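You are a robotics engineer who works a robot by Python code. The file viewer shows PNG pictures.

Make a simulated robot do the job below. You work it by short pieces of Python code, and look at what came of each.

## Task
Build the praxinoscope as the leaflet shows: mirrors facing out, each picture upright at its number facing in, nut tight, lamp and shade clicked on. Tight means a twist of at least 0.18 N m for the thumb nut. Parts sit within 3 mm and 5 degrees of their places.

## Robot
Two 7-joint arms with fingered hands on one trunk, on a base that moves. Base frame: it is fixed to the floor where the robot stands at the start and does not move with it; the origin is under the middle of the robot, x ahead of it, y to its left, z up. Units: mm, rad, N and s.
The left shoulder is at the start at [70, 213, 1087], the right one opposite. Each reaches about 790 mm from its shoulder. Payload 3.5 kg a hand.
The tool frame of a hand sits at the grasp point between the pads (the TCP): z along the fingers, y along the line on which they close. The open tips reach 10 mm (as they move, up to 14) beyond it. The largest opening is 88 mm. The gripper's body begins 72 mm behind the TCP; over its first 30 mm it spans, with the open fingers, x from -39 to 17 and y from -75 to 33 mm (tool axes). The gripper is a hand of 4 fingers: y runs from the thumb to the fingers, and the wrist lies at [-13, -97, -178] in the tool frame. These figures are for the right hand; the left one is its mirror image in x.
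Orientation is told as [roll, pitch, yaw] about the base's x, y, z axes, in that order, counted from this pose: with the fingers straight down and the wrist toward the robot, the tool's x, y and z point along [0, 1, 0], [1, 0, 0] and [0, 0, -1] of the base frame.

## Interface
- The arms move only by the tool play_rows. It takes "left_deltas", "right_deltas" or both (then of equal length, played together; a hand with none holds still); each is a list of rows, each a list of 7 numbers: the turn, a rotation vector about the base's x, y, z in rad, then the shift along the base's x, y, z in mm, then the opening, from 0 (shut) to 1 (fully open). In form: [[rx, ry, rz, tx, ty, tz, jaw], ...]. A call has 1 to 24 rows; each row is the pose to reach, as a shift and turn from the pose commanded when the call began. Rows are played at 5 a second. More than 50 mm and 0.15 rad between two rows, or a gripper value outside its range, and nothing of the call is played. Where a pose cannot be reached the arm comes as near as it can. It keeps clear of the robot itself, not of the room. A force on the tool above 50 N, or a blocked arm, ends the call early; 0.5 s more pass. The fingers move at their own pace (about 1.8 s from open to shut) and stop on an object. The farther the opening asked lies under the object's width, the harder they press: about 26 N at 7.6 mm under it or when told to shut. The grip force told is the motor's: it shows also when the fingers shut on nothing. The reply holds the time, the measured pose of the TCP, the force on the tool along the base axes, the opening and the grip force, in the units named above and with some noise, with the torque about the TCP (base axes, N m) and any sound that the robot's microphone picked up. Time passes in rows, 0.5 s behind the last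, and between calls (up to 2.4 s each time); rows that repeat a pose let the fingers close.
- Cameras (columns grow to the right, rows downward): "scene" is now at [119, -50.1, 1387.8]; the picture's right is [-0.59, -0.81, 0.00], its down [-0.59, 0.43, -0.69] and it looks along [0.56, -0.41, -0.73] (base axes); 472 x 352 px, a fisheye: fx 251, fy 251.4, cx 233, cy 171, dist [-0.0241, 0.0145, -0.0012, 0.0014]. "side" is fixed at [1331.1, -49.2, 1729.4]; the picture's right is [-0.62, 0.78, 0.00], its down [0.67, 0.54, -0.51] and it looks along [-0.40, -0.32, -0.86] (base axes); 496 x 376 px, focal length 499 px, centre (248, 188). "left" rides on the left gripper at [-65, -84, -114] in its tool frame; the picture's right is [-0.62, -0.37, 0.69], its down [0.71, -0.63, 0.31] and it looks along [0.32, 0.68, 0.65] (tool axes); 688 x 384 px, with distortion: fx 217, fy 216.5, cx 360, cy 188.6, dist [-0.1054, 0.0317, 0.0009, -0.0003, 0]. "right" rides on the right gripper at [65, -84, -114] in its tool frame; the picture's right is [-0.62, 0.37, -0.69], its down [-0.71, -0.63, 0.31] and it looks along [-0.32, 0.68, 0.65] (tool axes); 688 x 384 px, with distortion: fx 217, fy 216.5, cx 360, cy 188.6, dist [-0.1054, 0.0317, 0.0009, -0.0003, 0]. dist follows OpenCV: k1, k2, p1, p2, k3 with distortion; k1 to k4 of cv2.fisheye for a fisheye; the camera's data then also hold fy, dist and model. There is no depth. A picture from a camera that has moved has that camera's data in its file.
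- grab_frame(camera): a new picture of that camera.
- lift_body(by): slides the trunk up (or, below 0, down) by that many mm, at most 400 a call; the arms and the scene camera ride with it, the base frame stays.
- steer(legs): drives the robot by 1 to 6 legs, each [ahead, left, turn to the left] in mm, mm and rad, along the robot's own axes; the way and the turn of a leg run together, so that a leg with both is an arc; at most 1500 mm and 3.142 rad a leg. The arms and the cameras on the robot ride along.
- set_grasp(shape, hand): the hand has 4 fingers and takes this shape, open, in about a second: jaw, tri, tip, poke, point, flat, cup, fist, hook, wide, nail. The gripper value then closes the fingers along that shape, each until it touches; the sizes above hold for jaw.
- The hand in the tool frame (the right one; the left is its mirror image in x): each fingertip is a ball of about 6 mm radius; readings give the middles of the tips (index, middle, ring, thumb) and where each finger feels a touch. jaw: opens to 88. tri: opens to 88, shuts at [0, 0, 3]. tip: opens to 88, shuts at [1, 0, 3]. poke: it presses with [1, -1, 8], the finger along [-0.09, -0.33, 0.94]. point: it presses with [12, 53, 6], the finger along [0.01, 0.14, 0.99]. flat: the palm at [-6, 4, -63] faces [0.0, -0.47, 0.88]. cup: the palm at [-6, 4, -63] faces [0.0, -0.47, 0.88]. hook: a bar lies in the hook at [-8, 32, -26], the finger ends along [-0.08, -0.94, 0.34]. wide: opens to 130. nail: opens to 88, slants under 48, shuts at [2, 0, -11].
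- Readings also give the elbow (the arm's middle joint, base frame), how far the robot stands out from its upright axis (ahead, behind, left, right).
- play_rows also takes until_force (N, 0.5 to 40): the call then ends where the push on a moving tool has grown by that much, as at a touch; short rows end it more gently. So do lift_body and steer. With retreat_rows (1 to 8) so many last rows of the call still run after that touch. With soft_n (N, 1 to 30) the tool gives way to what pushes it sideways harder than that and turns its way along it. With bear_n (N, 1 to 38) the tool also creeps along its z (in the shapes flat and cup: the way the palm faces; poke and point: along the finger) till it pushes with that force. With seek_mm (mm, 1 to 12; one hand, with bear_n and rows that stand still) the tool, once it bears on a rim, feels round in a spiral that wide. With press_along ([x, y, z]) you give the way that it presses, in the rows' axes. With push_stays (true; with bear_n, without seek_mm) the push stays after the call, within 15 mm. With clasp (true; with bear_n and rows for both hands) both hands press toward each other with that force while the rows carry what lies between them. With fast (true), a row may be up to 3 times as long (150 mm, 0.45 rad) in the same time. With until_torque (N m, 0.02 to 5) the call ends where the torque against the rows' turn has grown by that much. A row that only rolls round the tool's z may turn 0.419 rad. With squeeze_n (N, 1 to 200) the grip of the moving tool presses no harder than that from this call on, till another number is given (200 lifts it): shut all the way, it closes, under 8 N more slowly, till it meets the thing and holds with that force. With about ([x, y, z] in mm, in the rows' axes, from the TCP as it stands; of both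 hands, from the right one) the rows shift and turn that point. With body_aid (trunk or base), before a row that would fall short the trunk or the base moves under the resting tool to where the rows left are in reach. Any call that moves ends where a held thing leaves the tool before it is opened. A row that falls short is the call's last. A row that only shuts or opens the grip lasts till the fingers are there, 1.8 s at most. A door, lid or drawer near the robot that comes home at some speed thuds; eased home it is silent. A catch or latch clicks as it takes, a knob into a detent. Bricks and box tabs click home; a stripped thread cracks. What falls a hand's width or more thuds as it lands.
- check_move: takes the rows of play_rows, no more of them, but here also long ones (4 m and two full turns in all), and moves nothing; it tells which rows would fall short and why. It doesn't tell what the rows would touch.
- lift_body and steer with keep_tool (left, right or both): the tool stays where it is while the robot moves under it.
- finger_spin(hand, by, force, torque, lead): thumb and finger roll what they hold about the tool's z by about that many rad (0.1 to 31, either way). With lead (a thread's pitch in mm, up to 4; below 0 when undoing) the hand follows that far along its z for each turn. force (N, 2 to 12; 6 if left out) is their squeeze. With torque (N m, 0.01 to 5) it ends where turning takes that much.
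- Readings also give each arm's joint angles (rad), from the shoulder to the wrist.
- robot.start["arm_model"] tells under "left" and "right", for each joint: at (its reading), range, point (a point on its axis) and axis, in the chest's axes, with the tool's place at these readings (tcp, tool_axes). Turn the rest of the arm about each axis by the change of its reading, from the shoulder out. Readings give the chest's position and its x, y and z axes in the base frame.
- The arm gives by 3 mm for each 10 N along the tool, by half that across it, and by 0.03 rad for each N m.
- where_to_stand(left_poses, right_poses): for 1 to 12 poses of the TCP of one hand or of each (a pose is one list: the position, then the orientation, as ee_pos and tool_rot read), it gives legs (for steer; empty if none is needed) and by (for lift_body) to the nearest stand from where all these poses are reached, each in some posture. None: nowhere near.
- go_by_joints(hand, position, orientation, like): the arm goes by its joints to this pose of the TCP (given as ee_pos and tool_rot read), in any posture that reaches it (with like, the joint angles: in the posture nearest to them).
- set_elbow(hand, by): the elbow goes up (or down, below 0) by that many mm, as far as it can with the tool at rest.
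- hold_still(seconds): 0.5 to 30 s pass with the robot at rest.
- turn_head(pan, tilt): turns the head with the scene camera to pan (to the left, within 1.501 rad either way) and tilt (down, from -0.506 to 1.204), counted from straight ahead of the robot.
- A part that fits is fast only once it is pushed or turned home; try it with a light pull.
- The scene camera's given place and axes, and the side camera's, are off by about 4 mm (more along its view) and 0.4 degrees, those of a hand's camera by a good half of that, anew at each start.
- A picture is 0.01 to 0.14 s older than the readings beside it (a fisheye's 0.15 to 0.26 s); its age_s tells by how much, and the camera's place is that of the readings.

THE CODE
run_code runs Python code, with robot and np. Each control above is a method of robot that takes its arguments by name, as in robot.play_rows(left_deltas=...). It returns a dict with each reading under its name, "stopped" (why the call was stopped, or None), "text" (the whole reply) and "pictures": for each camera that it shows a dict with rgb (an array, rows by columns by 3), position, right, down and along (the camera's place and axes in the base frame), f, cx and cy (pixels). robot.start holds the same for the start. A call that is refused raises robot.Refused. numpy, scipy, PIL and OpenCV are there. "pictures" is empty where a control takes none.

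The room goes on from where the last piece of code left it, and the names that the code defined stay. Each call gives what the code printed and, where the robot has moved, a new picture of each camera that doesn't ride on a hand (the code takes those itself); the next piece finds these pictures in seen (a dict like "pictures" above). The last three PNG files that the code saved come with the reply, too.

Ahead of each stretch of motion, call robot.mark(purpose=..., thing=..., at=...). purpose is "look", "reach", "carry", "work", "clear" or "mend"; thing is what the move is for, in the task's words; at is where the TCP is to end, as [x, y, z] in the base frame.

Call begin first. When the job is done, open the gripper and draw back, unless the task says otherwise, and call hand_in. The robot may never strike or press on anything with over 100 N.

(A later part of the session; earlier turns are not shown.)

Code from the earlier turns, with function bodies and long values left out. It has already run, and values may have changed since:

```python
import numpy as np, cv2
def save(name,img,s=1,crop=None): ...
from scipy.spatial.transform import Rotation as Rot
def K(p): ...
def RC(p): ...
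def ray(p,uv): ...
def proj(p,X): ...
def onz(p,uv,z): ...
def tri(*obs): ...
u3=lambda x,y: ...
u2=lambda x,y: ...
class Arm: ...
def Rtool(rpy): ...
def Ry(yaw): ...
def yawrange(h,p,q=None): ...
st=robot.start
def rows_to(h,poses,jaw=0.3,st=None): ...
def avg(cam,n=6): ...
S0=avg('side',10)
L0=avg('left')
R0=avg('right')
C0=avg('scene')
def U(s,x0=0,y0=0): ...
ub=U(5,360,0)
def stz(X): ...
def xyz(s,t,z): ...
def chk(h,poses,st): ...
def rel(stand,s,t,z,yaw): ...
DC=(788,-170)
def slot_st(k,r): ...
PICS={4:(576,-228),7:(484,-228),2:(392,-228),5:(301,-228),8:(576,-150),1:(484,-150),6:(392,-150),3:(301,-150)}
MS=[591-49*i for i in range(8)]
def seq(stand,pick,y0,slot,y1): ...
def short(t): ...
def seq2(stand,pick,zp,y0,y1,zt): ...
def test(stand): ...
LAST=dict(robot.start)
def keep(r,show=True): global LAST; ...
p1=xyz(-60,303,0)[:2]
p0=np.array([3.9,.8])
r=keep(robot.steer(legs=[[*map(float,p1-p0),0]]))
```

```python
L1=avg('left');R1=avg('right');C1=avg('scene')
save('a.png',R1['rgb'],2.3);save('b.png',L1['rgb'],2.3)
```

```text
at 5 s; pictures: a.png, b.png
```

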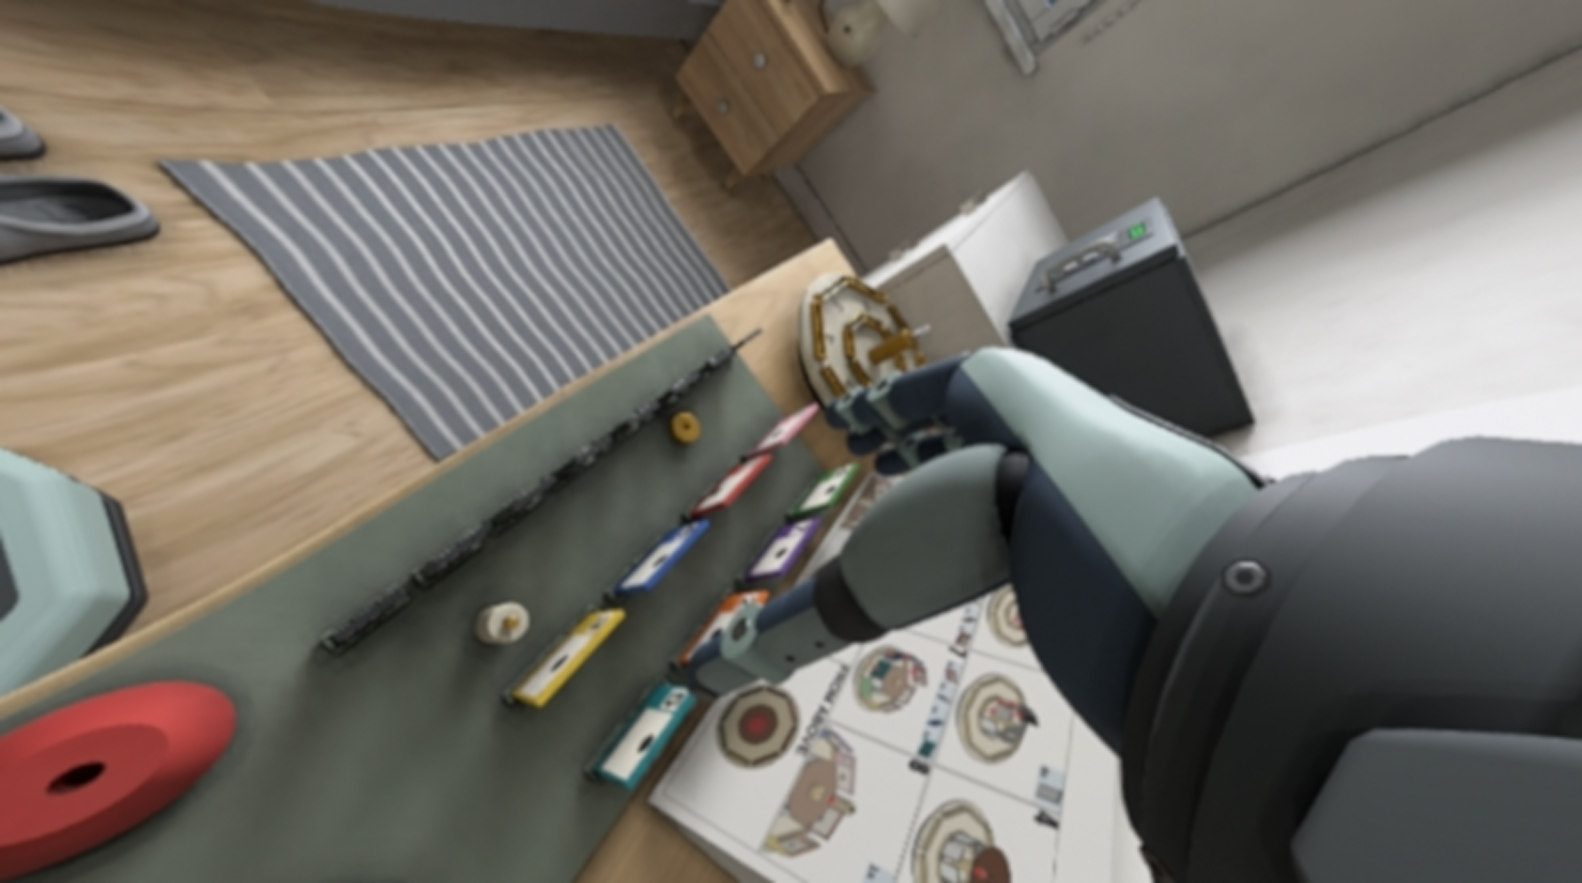

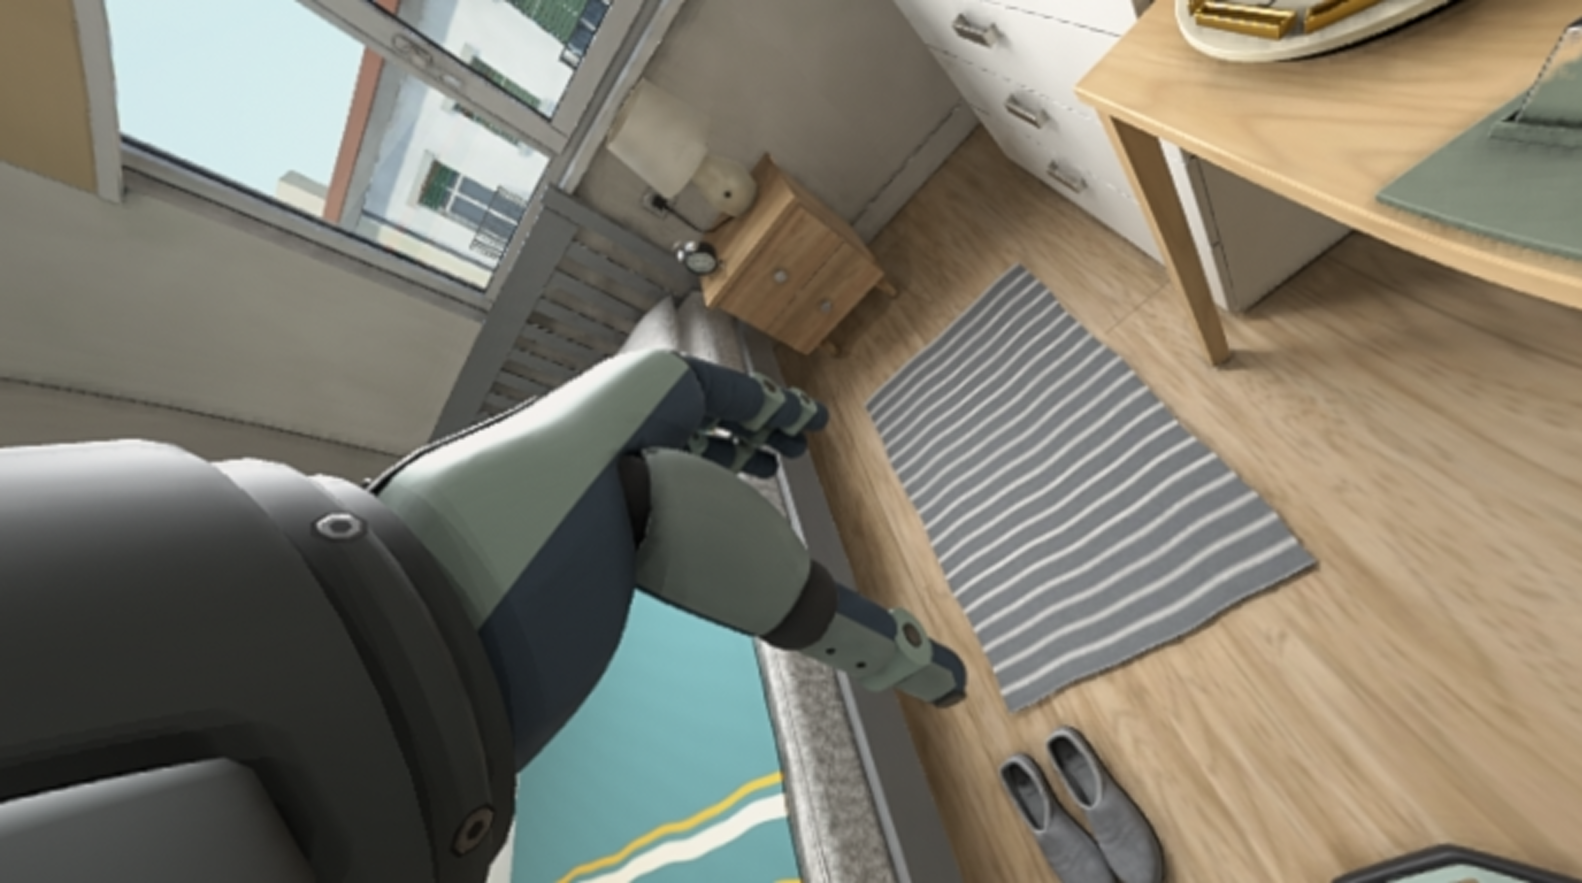

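```python
u23=U(2.3)
X,e=tri((R1,u23(947,244)),(C0,u3(437,198)),(C1,(206,84)));print('dresser top near corner',stz(X),e)
X,e=tri((R1,u23(1012,326)),(C0,u3(507,167)),(C1,(233,72)));print('safe bottom near',stz(X),e)
X,e=tri((R1,u23(1183,250)),(C0,u3(497,45)),(C1,(231,22)));print('safe top near',stz(X),e)
X,e=tri((R1,u23(832,238)),(L1,u23(1078,92)));print('table far corner',stz(X),e)
X,e=tri((R1,u23(76,777)),(L0,ub(816,845)));print('shade',X,stz(X),e)
X,e=tri((R1,u23(686,426)),(L0,ub(381,352)));print('nut',X,stz(X),e)
```

```text
dresser top near corner [ 977.42 -110.69  897.96] [array([0.2, 2. ]), array([-1.6,  0. ]), array([ 0.5, -0.2])]
safe bottom near [1031.56 -273.26  900.8 ] [array([-1.2, -0.2]), array([ 0.1, -0.1]), array([ 0.3, -0.7])]
safe top near [1051.08 -281.97 1148.61] [array([-4.2,  0.1]), array([-0.6, -0.4]), array([ 2. , -1.6])]
table far corner [935.95   1.84 766.25] [array([-0.7,  0.2]), array([-0.3, -1.1])]
shade [ 615.95 -222.02  794.48] [162.61 -36.48 794.48] [array([0.6, 1.5]), array([-1. ,  0.4])]
nut [ 944.66 -308.33  785.74] [499.39 -82.08 785.74] [array([0.2, 0.6]), array([-0.5,  0.3])]
at 5 s; pictures: none, as the robot has not moved
```

```python
x,y,h=LAST['robot x, y, heading'];d=xyz(410,333,0)[:2]-[x,y]
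a=d@[np.cos(h),np.sin(h)];l=d@[-np.sin(h),np.cos(h)]
r=keep(robot.steer(legs=[[float(a),float(l),0],[0,0,float(np.radians(-95)-h)]]))
print(stz(np.r_[r['robot x, y, heading'][:2],0]),np.degrees(r['robot x, y, heading'][2])+97)
robot.mark(purpose='look',thing='platter and parts',at=r['left_ee_pos'])
r=keep(robot.turn_head(pan=0.35,tilt=0.85),False)
```

```text
time_s: 11.9
left_ee_pos: [767.2, -424.9, 1053.0]
left_tool_rot: [0.002, 0.002, -1.669]
left_contact_force: [-0.5, 0.6, 0.2]
left_torque: [-0.01, 0.0, -0.04]
left_grip_width: 87.7
left_grasp_force: 0.1
left_shape: jaw
left_fingertips: [[-5.3, 49.3, 2.5], [8.7, 49.8, 3.1], [22.9, 50.1, 0.5], [-0.5, -49.7, 0.2]]
left_joint angles: [2.236, -0.223, 1.304, 1.009, 1.351, -0.159, -0.323]
left_elbow: [995.0, -186.1, 1254.4]
right_ee_pos: [422.3, -162.1, 1052.1]
right_tool_rot: [0.001, 0.003, -1.669]
right_contact_force: [-0.2, 0.7, 0.7]
right_torque: [-0.01, -0.02, -0.01]
right_grip_width: 87.6
right_grasp_force: 0.0
right_shape: jaw
right_fingertips: [[4.6, 48.2, 1.5], [-9.1, 50.0, 3.0], [-22.8, 50.6, -0.5], [-0.2, -49.5, 1.7]]
right_joint angles: [2.834, 0.016, -1.398, 2.108, -1.084, -0.435, -0.607]
right_elbow: [646.3, -20.2, 1366.2]
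trunk travel left (down, up): [-651.0, 189.0]
robot x, y, heading: [906.6, 118.0, -1.671]
stands out: [620.0, 265.0, 274.0, 516.0]
chest position: [904.1, 116.8, 1087.1]
chest axes: [[-0.0987, -0.9951, -0.0024], [0.9951, -0.0987, 0.0021], [-0.0023, -0.0021, 1.0]]
head pan, tilt: [-0.63, 0.81]
[409.65 336.43   0.  ] 1.2587524336394296
at 14 s; pictures: scene, side
```

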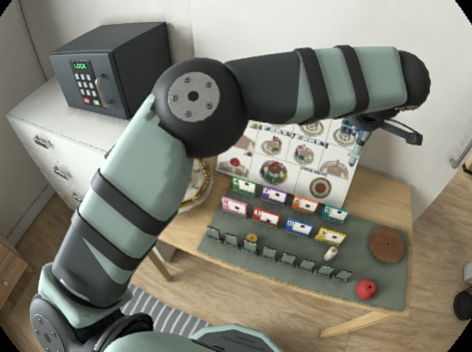

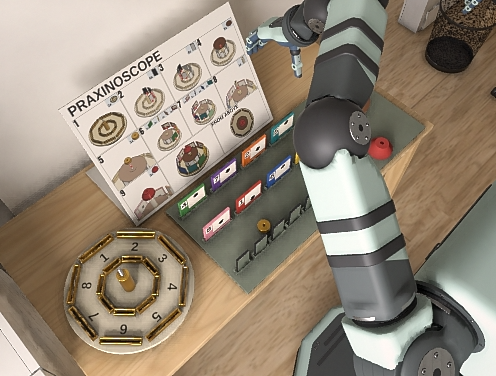

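```python
L2=avg('left');R2=avg('right');C2=avg('scene')
save('a.png',L2['rgb'],2.3);save('b.png',R2['rgb'],2.3);save('c.png',C2['rgb'],6,(180,110,420,320))
```

```text
at 14 s; pictures: a.png, b.png, c.png
```

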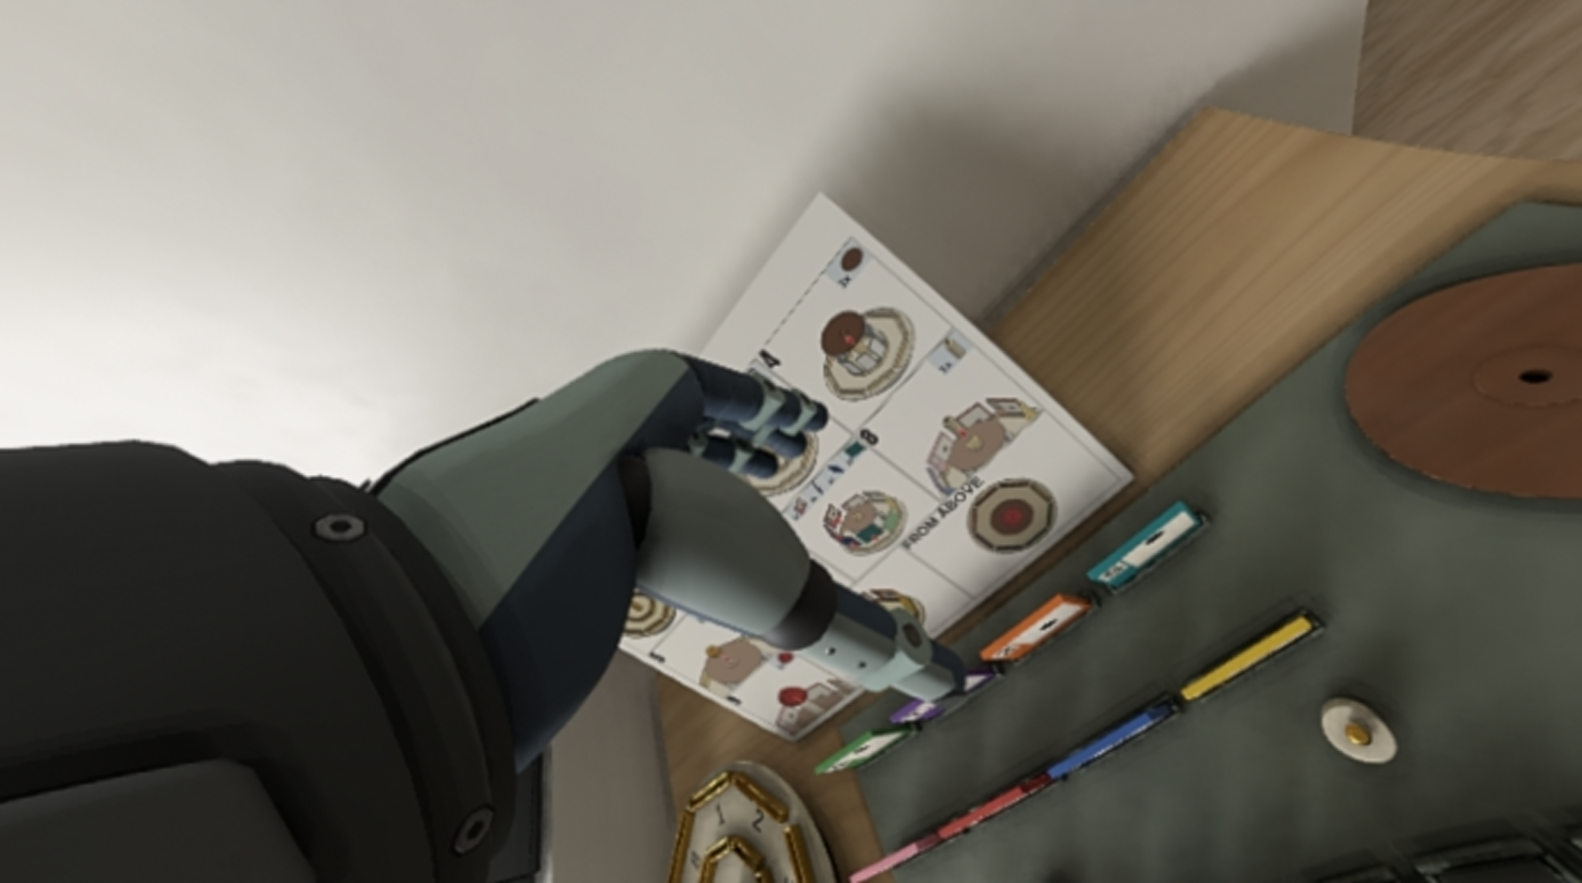

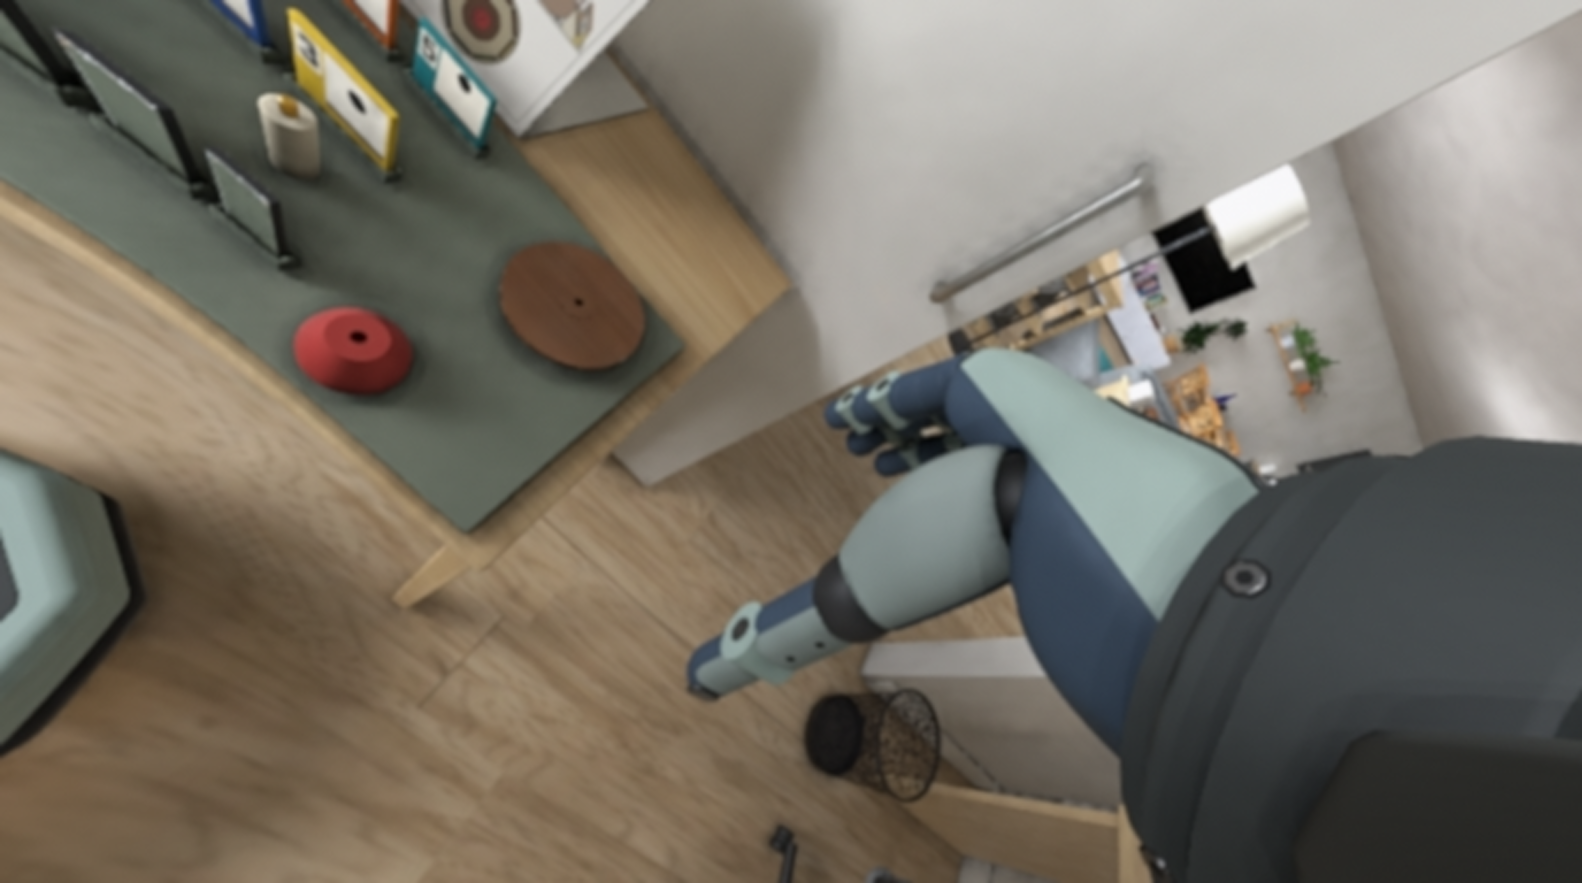

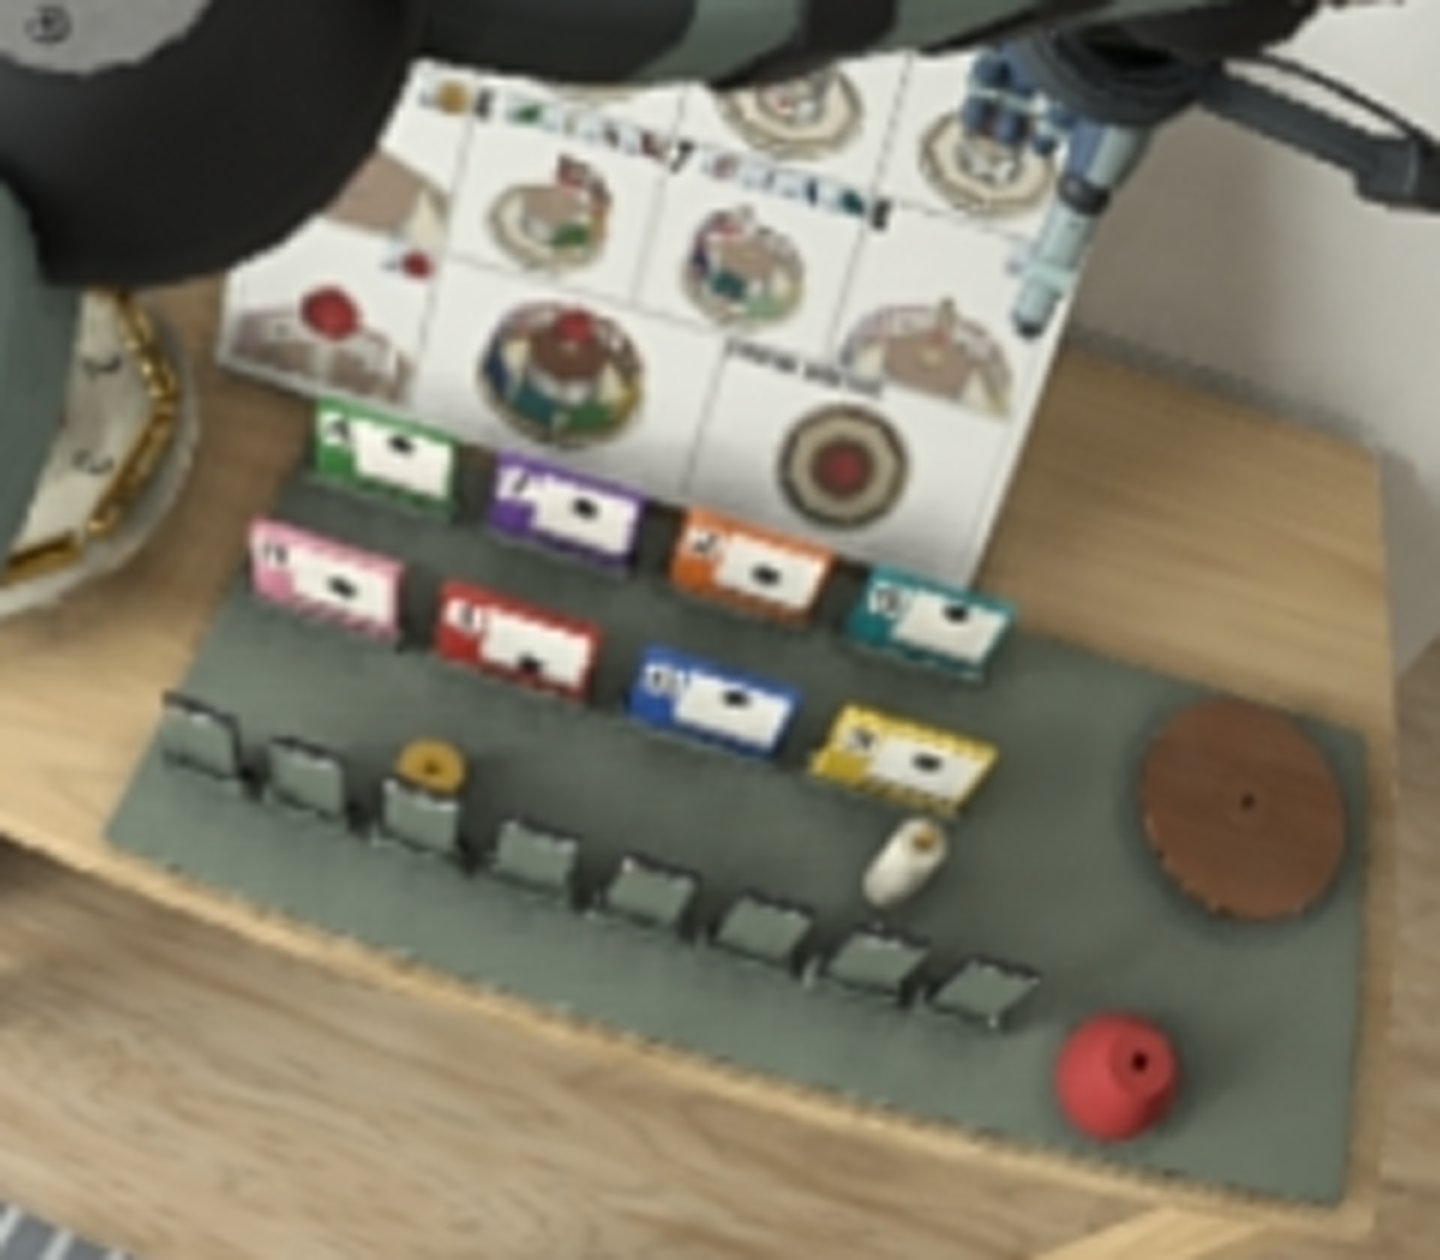

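```python
def rect(p,o,ex,ey,w,h,ppm):
    g=np.mgrid[0:int(h*ppm),0:int(w*ppm)]/ppm
    X=np.array(o)+g[1][...,None]*np.array(ex)+g[0][...,None]*np.array(ey)
    uv=proj(p,X.reshape(-1,3)).reshape(*g[0].shape,2).astype(np.float32)
    return cv2.remap(p['rgb'],uv[...,0],uv[...,1],cv2.INTER_CUBIC)
TL=np.array([1092.5,-679,1024]);TR=np.array([677,-625,1022.5]);BR=np.array([695,-480,764.4])
ex=(TR-TL)/np.linalg.norm(TR-TL);ey=(BR-TR)/np.linalg.norm(BR-TR)
save('a.png',rect(S0,TL-10*ex-10*ey,ex,ey,440,320,3.5))
save('b.png',rect(L2,TL-10*ex-10*ey,ex,ey,440,320,3.5))
```

```text
at 14 s; pictures: a.png, b.png
```

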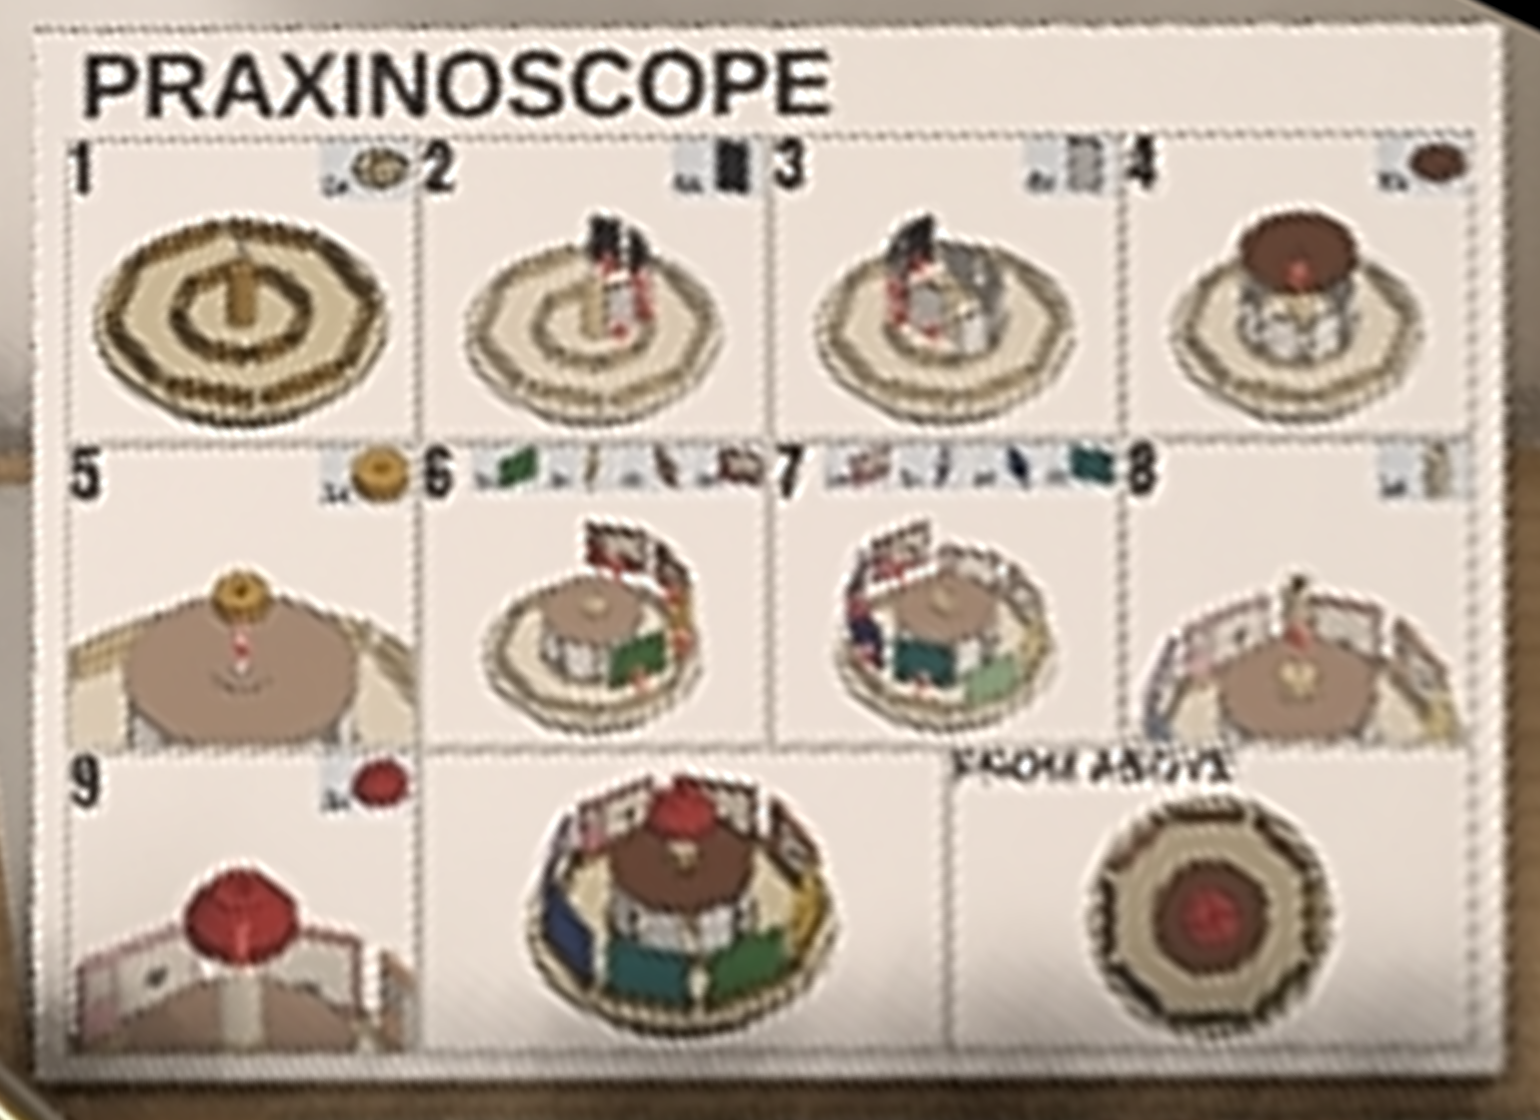

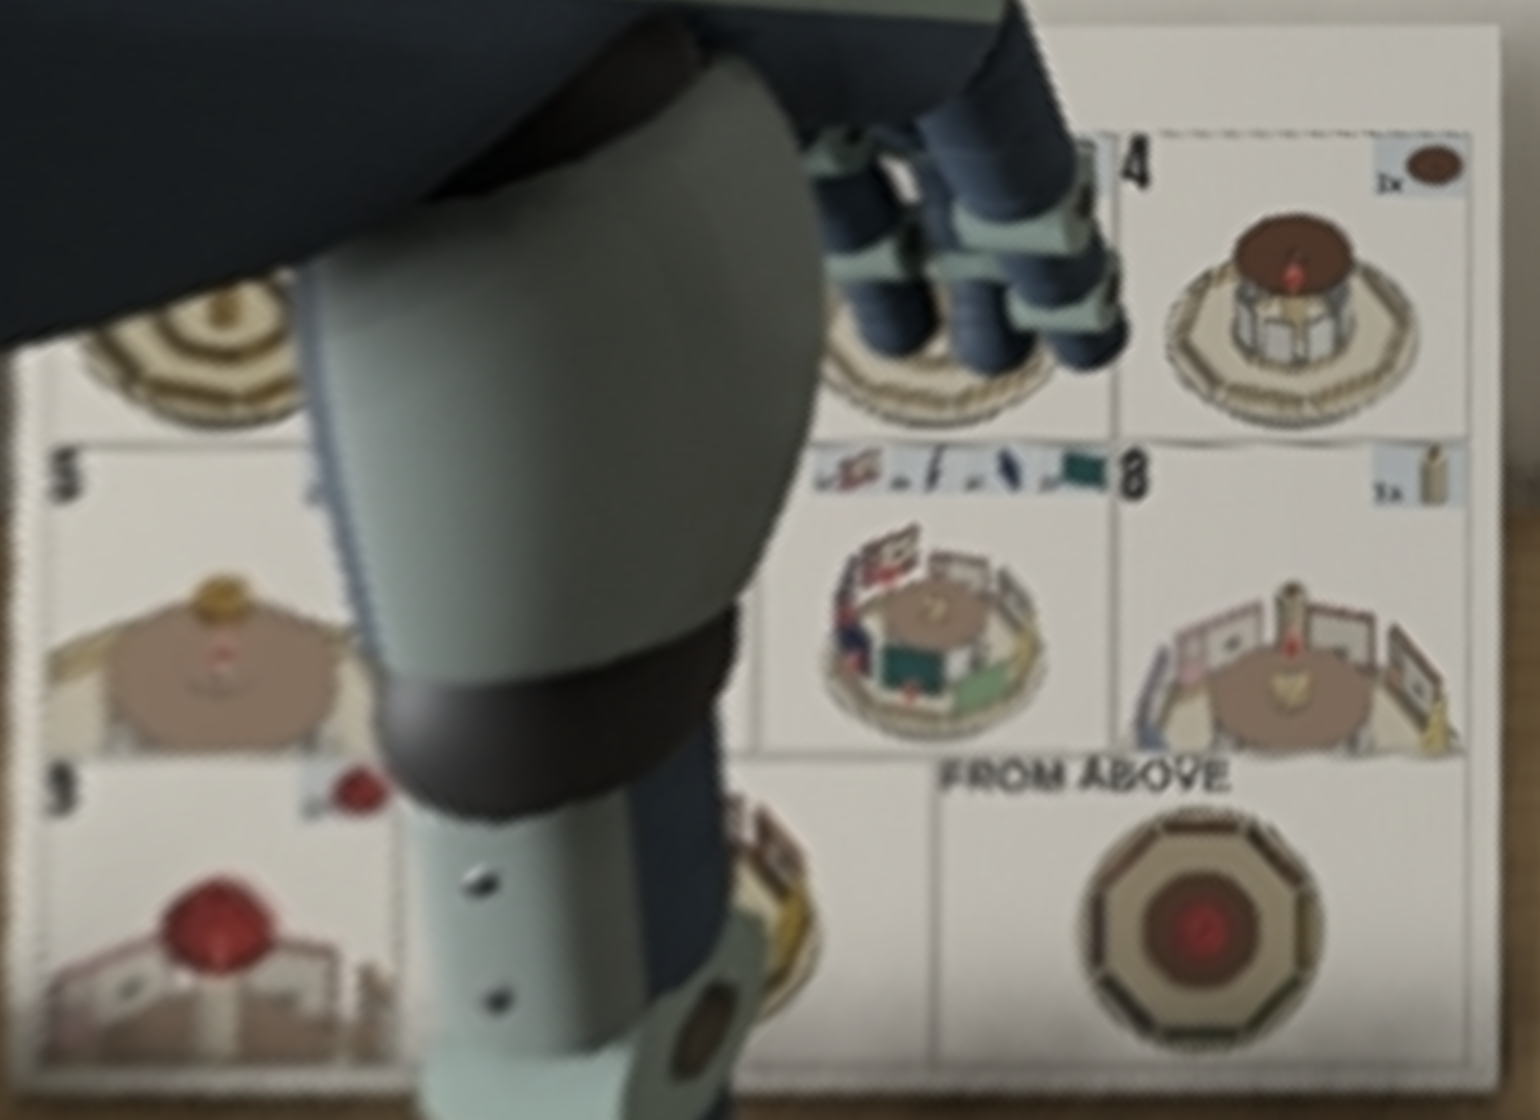

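```python
Y0=np.radians(-97)
def W(s,t,z,yaw): return (xyz(s,t,z),Ry(Y0+np.radians(yaw)))
def seqW(pick,y0,slot,y1,dz):
    P=[W(500,-170,900-dz,0)]
    if abs(y0)>100: P+=[W(pick[0],-130,900-dz,y0/3),W(pick[0],-90,890-dz,y0*2/3)]
    P+=[W(*pick,860-dz,y0),W(*pick,818-dz,y0),W(*pick,850-dz,y0)]
    for f in(.25,.5,.75,1):
        g=min(1,f*1.3)
        P.append(W(pick[0]+(slot[0]-pick[0])*g,pick[1]+(slot[1]-pick[1])*g,min(925,890+f*50)-dz,y0+(y1-y0)*f))
    P.append(W(*slot,858-dz,y1))
    return P
for dz in(30,70,110):
    print('dz',dz)
    for k,i,y0,y1 in[(1,0,-180,0),(1,0,180,0),(2,1,-180,-45),(2,1,0,135),(8,1,180,45),(3,2,0,90),(3,4,0,90),(4,5,0,45),(5,6,0,0),(6,7,0,-45),(7,3,0,-90),(7,3,180,90),(7,2,180,90),(8,2,180,45),(8,3,-180,45)]:
        print(' mir',k,i,y0,y1,short(chk('left',seqW((MS[i],-52),y0,slot_st(k,53),y1,dz),LAST)))
```

```text
dz 30
 mir 1 0 -180 0 ok
 mir 1 0 180 0 ok
 mir 2 1 -180 -45 ok
 mir 2 1 0 135 ok
 mir 8 1 180 45 ok
 mir 3 2 0 90 ok
 mir 3 4 0 90 ok
 mir 4 5 0 45 ok
 mir 5 6 0 0 ok
 mir 6 7 0 -45 row 2, 3, 4 (row 2: the arm would meet the robot's body
 mir 7 3 0 -90 ok
 mir 7 3 180 90 row 3, 4, 5, 6, 7 (row 3: the arm would meet the robot's body
 mir 7 2 180 90 row 3, 4, 5, 6 (row 3: the arm would meet the robot's body
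 mir 8 2 180 45 row 3, 4, 5, 6 (row 3: the arm would meet the robot's body
 mir 8 3 -180 45 row 4, 5, 6, 7 (row 4: the arm would meet the robot's body
dz 70
 mir 1 0 -180 0 ok
 mir 1 0 180 0 ok
 mir 2 1 -180 -45 ok
 mir 2 1 0 135 ok
 mir 8 1 180 45 ok
 mir 3 2 0 90 ok
 mir 3 4 0 90 ok
 mir 4 5 0 45 ok
 mir 5 6 0 0 ok
 mir 6 7 0 -45 row 2, 3, 4 (row 2: joint 2, 5 at its end (1 is at the shoulder)
 mir 7 3 0 -90 ok
 mir 7 3 180 90 row 3, 4, 5, 6, 7 (row 3: the arm would meet the robot's body
 mir 7 2 180 90 ok
 mir 8 2 180 45 ok
 mir 8 3 -180 45 row 4, 5, 6, 7 (row 4: the arm would meet the robot's body
dz 110
 mir 1 0 -180 0 ok
 mir 1 0 180 0 ok
 mir 2 1 -180 -45 ok
 mir 2 1 0 135 ok
 mir 8 1 180 45 ok
 mir 3 2 0 90 ok
 mir 3 4 0 90 ok
 mir 4 5 0 45 ok
 mir 5 6 0 0 ok
 mir 6 7 0 -45 row 2, 3, 4 (row 2: joint 2, 5 at its end (1 is at the shoulder)
 mir 7 3 0 -90 ok
 mir 7 3 180 90 row 3, 4, 5, 6, 7 (row 3: the arm would meet the robot's body
 mir 7 2 180 90 ok
 mir 8 2 180 45 ok
 mir 8 3 -180 45 row 4, 5, 6, 7 (row 4: the arm would meet the robot's body
at 14 s; pictures: scene, side
```

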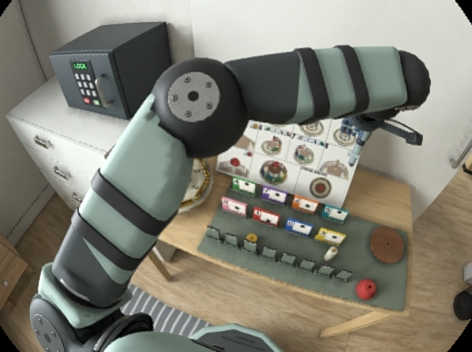

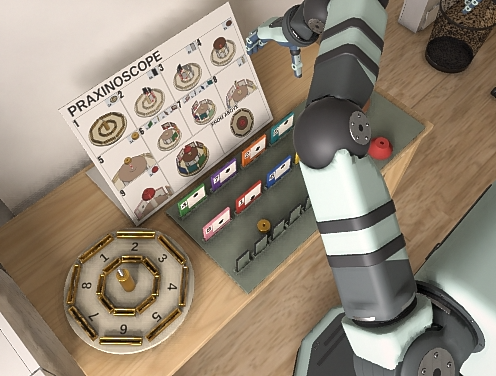

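```python
robot.mark(purpose='reach',thing='first mirror',at=list(map(float,xyz(395,-52,818))))
r=keep(robot.lift_body(by=60),False)
r=keep(robot.set_grasp(shape='tri',hand='left'))
L3=avg('left');save('a.png',L3['rgb'],2.3)
```

```text
time_s: 15.8
left_ee_pos: [767.8, -425.5, 1111.5]
left_tool_rot: [0.001, 0.002, -1.667]
left_contact_force: [0.0, -0.1, -0.2]
left_torque: [0.07, 0.01, 0.02]
left_grip_width: 86.4
left_grasp_force: 0.1
left_shape: tri
left_fingertips: [[-6.3, 48.8, 3.0], [7.5, 50.0, 2.7], [21.2, -6.2, -43.7], [-0.5, -49.7, 0.2]]
left_joint angles: [2.234, -0.225, 1.309, 1.005, 1.353, -0.155, -0.326]
left_elbow: [995.4, -186.3, 1316.1]
right_ee_pos: [422.8, -163.8, 1111.9]
right_tool_rot: [0.001, 0.003, -1.669]
right_contact_force: [0.0, 0.3, 0.1]
right_torque: [-0.02, -0.01, -0.02]
right_grip_width: 87.6
right_grasp_force: 0.1
right_shape: jaw
right_fingertips: [[4.6, 48.2, 1.5], [-9.1, 50.0, 3.0], [-22.8, 50.6, -0.5], [-0.2, -49.5, 1.7]]
right_joint angles: [2.834, 0.016, -1.398, 2.107, -1.084, -0.436, -0.606]
right_elbow: [646.8, -18.5, 1427.4]
trunk travel left (down, up): [-711.0, 129.0]
robot x, y, heading: [906.7, 118.0, -1.669]
stands out: [620.0, 265.0, 275.0, 516.0]
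chest position: [903.8, 116.4, 1146.4]
chest axes: [[-0.0978, -0.9952, -0.0025], [0.9952, -0.0978, 0.0016], [-0.0018, -0.0024, 1.0]]
head pan, tilt: [0.351, 0.85]
at 16 s; pictures: scene, side, a.png
```

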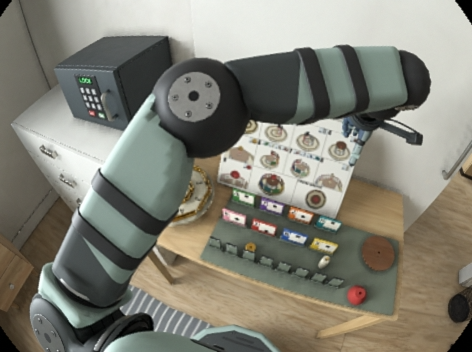

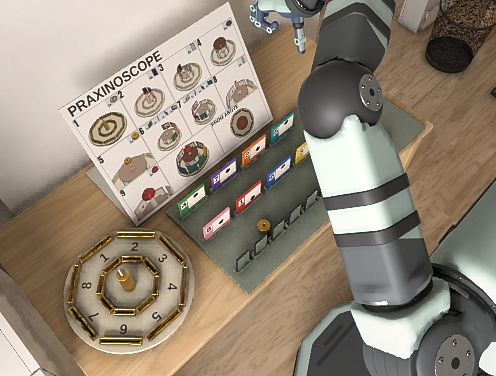

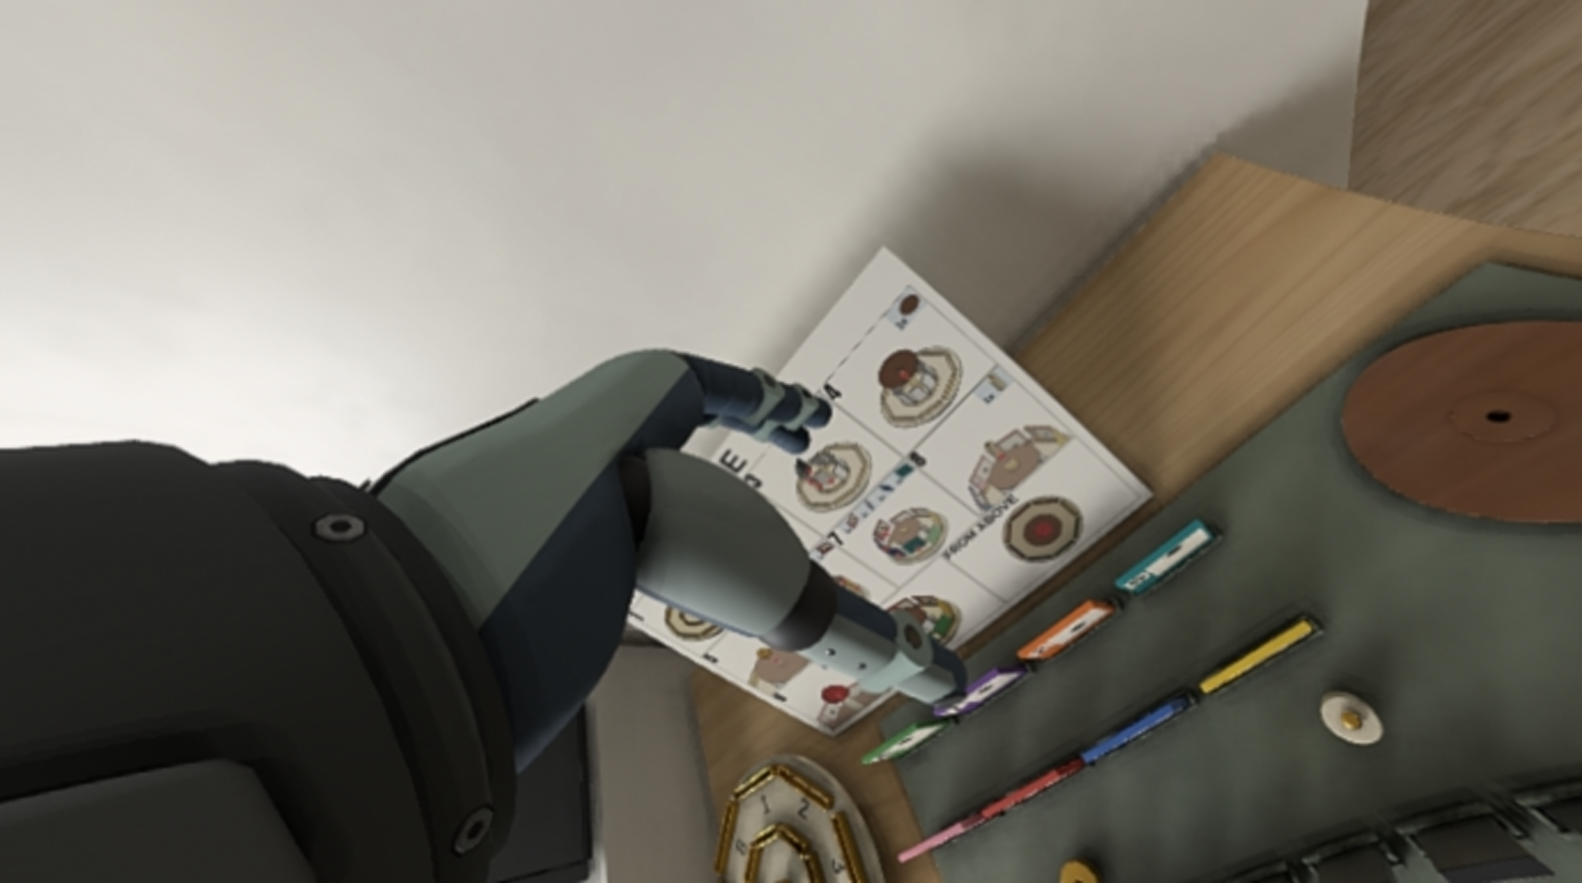

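```python
from scipy.spatial.transform import Slerp
JAW={'left':1.0,'right':1.0}
def cur(h='left'): return np.array(LAST[h+'_ee_pos'],float),Rtool(LAST[h+'_tool_rot'])
def cur_yaw(h='left'):
    R=cur(h)[1];return np.degrees(np.arctan2(R[1,1],R[0,1])-Y0+np.pi)%360-180
def make_path(wps,h='left',v=42,w=0.14,ease=True,smooth=True):
    # wps: list of (pos,R,jaw) ; returns list of (pos,R,jaw) rows
    p,R=cur(h);pts=[(p,R,JAW[h])]+[(np.array(a,float),b,c) for a,b,c in wps]
    dense=[pts[0]];
    for (p0,R0_,j0),(p1,R1_,j1) in zip(pts[:-1],pts[1:]):
        rv=Rot.from_matrix(R1_@R0_.T).as_rotvec()
        n=max(np.linalg.norm(p1-p0)/v,np.linalg.norm(rv)/w,1e-3);m=max(1,int(np.ceil(n*20)))
        for i in range(1,m+1):
            f=i/m;dense.append((p0+f*(p1-p0),Rot.from_rotvec(rv*f).as_matrix()@R0_,j0+f*(j1-j0)))
    P=np.array([d[0] for d in dense])
    if smooth and len(P)>20:
        k=8;Pp=np.r_[2*P[0]-P[k:0:-1],P,2*P[-1]-P[-2:-k-2:-1]];ker=np.ones(2*k+1)/(2*k+1)
        P=np.stack([np.convolve(Pp[:,i],ker,'valid') for i in range(3)],1)
    c=[0]
    for i in range(1,len(dense)):
        c.append(c[-1]+max(np.linalg.norm(P[i]-P[i-1])/v,np.linalg.norm(Rot.from_matrix(dense[i][1]@dense[i-1][1].T).as_rotvec())/w,1e-6))
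    c=np.array(c);T=c[-1]
    if ease and T>1.5:
        n=int(np.ceil(T+1.2));wt=np.ones(n);wt[0]=.55;wt[-1]=.3
        if n>3:wt[-2]=.75
        while T/wt.sum()>1.0: n+=1;wt=np.insert(wt,1,1.)
    else: n=max(1,int(np.ceil(T)));wt=np.ones(n)
    ts=np.cumsum(wt)/wt.sum()*T;out=[]
    for t in ts:
        i=min(max(np.searchsorted(c,t-1e-9),1),len(c)-1);f=(t-c[i-1])/(c[i]-c[i-1])
        rv=Rot.from_matrix(dense[i][1]@dense[i-1][1].T).as_rotvec()
        out.append((P[i-1]+f*(P[i]-P[i-1]),Rot.from_rotvec(rv*f).as_matrix()@dense[i-1][1],dense[i-1][2]+f*(dense[i][2]-dense[i-1][2])))
    return out
def torows(path,p0,R0_):
    return [[*map(float,Rot.from_matrix(R@R0_.T).as_rotvec()),*map(float,p-p0),float(np.clip(j,0,1))] for p,R,j in path]
def brief(r,h='left'):
    p=np.array(r[h+'_ee_pos']);rot=r[h+'_tool_rot']
    print(f"t={r['time_s']} stz={stz(p)} rp={np.round(rot[:2],3)} yaw={(np.degrees(rot[2]-Y0)+180)%360-180:.1f} F={r[h+'_contact_force']} T={r[h+'_torque']} w={r[h+'_grip_width']} g={r[h+'_grasp_force']}")
    std={'stopped','text','time_s','pictures','trunk travel left (down, up)','robot x, y, heading','stands out','chest position','chest axes','head pan, tilt'}
    for l in r['text'].split('\n'):
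        k=l.split(':')[0]
        if k in std or any(k==hh+'_'+x for hh in('left','right') for x in('ee_pos','tool_rot','contact_force','torque','grip_width','grasp_force','shape','fingertips','joint angles','elbow')):continue
        print('   >',l)
def go(wps,h='left',v=42,w=0.14,ease=True,check=True,dry=False,**kw):
    path=make_path(wps,h,v,w,ease)
    if check:
        sub=path if len(path)<=24 else [path[int(round(i))] for i in np.linspace(0,len(path)-1,24)]
        t=robot.check_move(**{h+'_deltas':torows(sub,*cur(h))})['text'].split('\n')[0]
        if 'short' in t or dry:
            print('CHECK',len(path),t)
            if not dry: raise RuntimeError('path falls short')
            return
    n=int(np.ceil(len(path)/24));k=int(np.ceil(len(path)/n));ref=cur(h)
    for i in range(0,len(path),k):
        seg=path[i:i+k]
        r=keep(robot.play_rows(**{h+'_deltas':torows(seg,*ref)},**kw),False);JAW[h]=float(seg[-1][2]);ref=seg[-1][:2]
        if r['stopped']:break
    brief(r,h);return r
def WP(s,t,z,yaw,j): return (*W(s,t,z,yaw),j)
print([robot.grab_frame(camera='left')['pictures']['left']['position'] for _ in range(4)])
go([WP(385,-75,960,0,0.45)])
L4=avg('left');save('a.png',L4['rgb'],2.3)
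```

```text
[array([ 711.6, -335.8, 1226.9]), array([ 711.6, -335.8, 1226.9]), array([ 711.6, -335.8, 1226.9]), array([ 711.6, -335.8, 1226.9])]
t=18.2 stz=[385.59 -73.96 961.4 ] rp=[ 0.01 -0.  ] yaw=-0.1 F=[-0.3, -0.2, 0.4] T=[0.01, 0.04, 0.02] w=38.3 g=0.1
   > left joints allow a turn about the tool's z of: [3.316, -0.524]
at 18 s; pictures: scene, side, a.png
```

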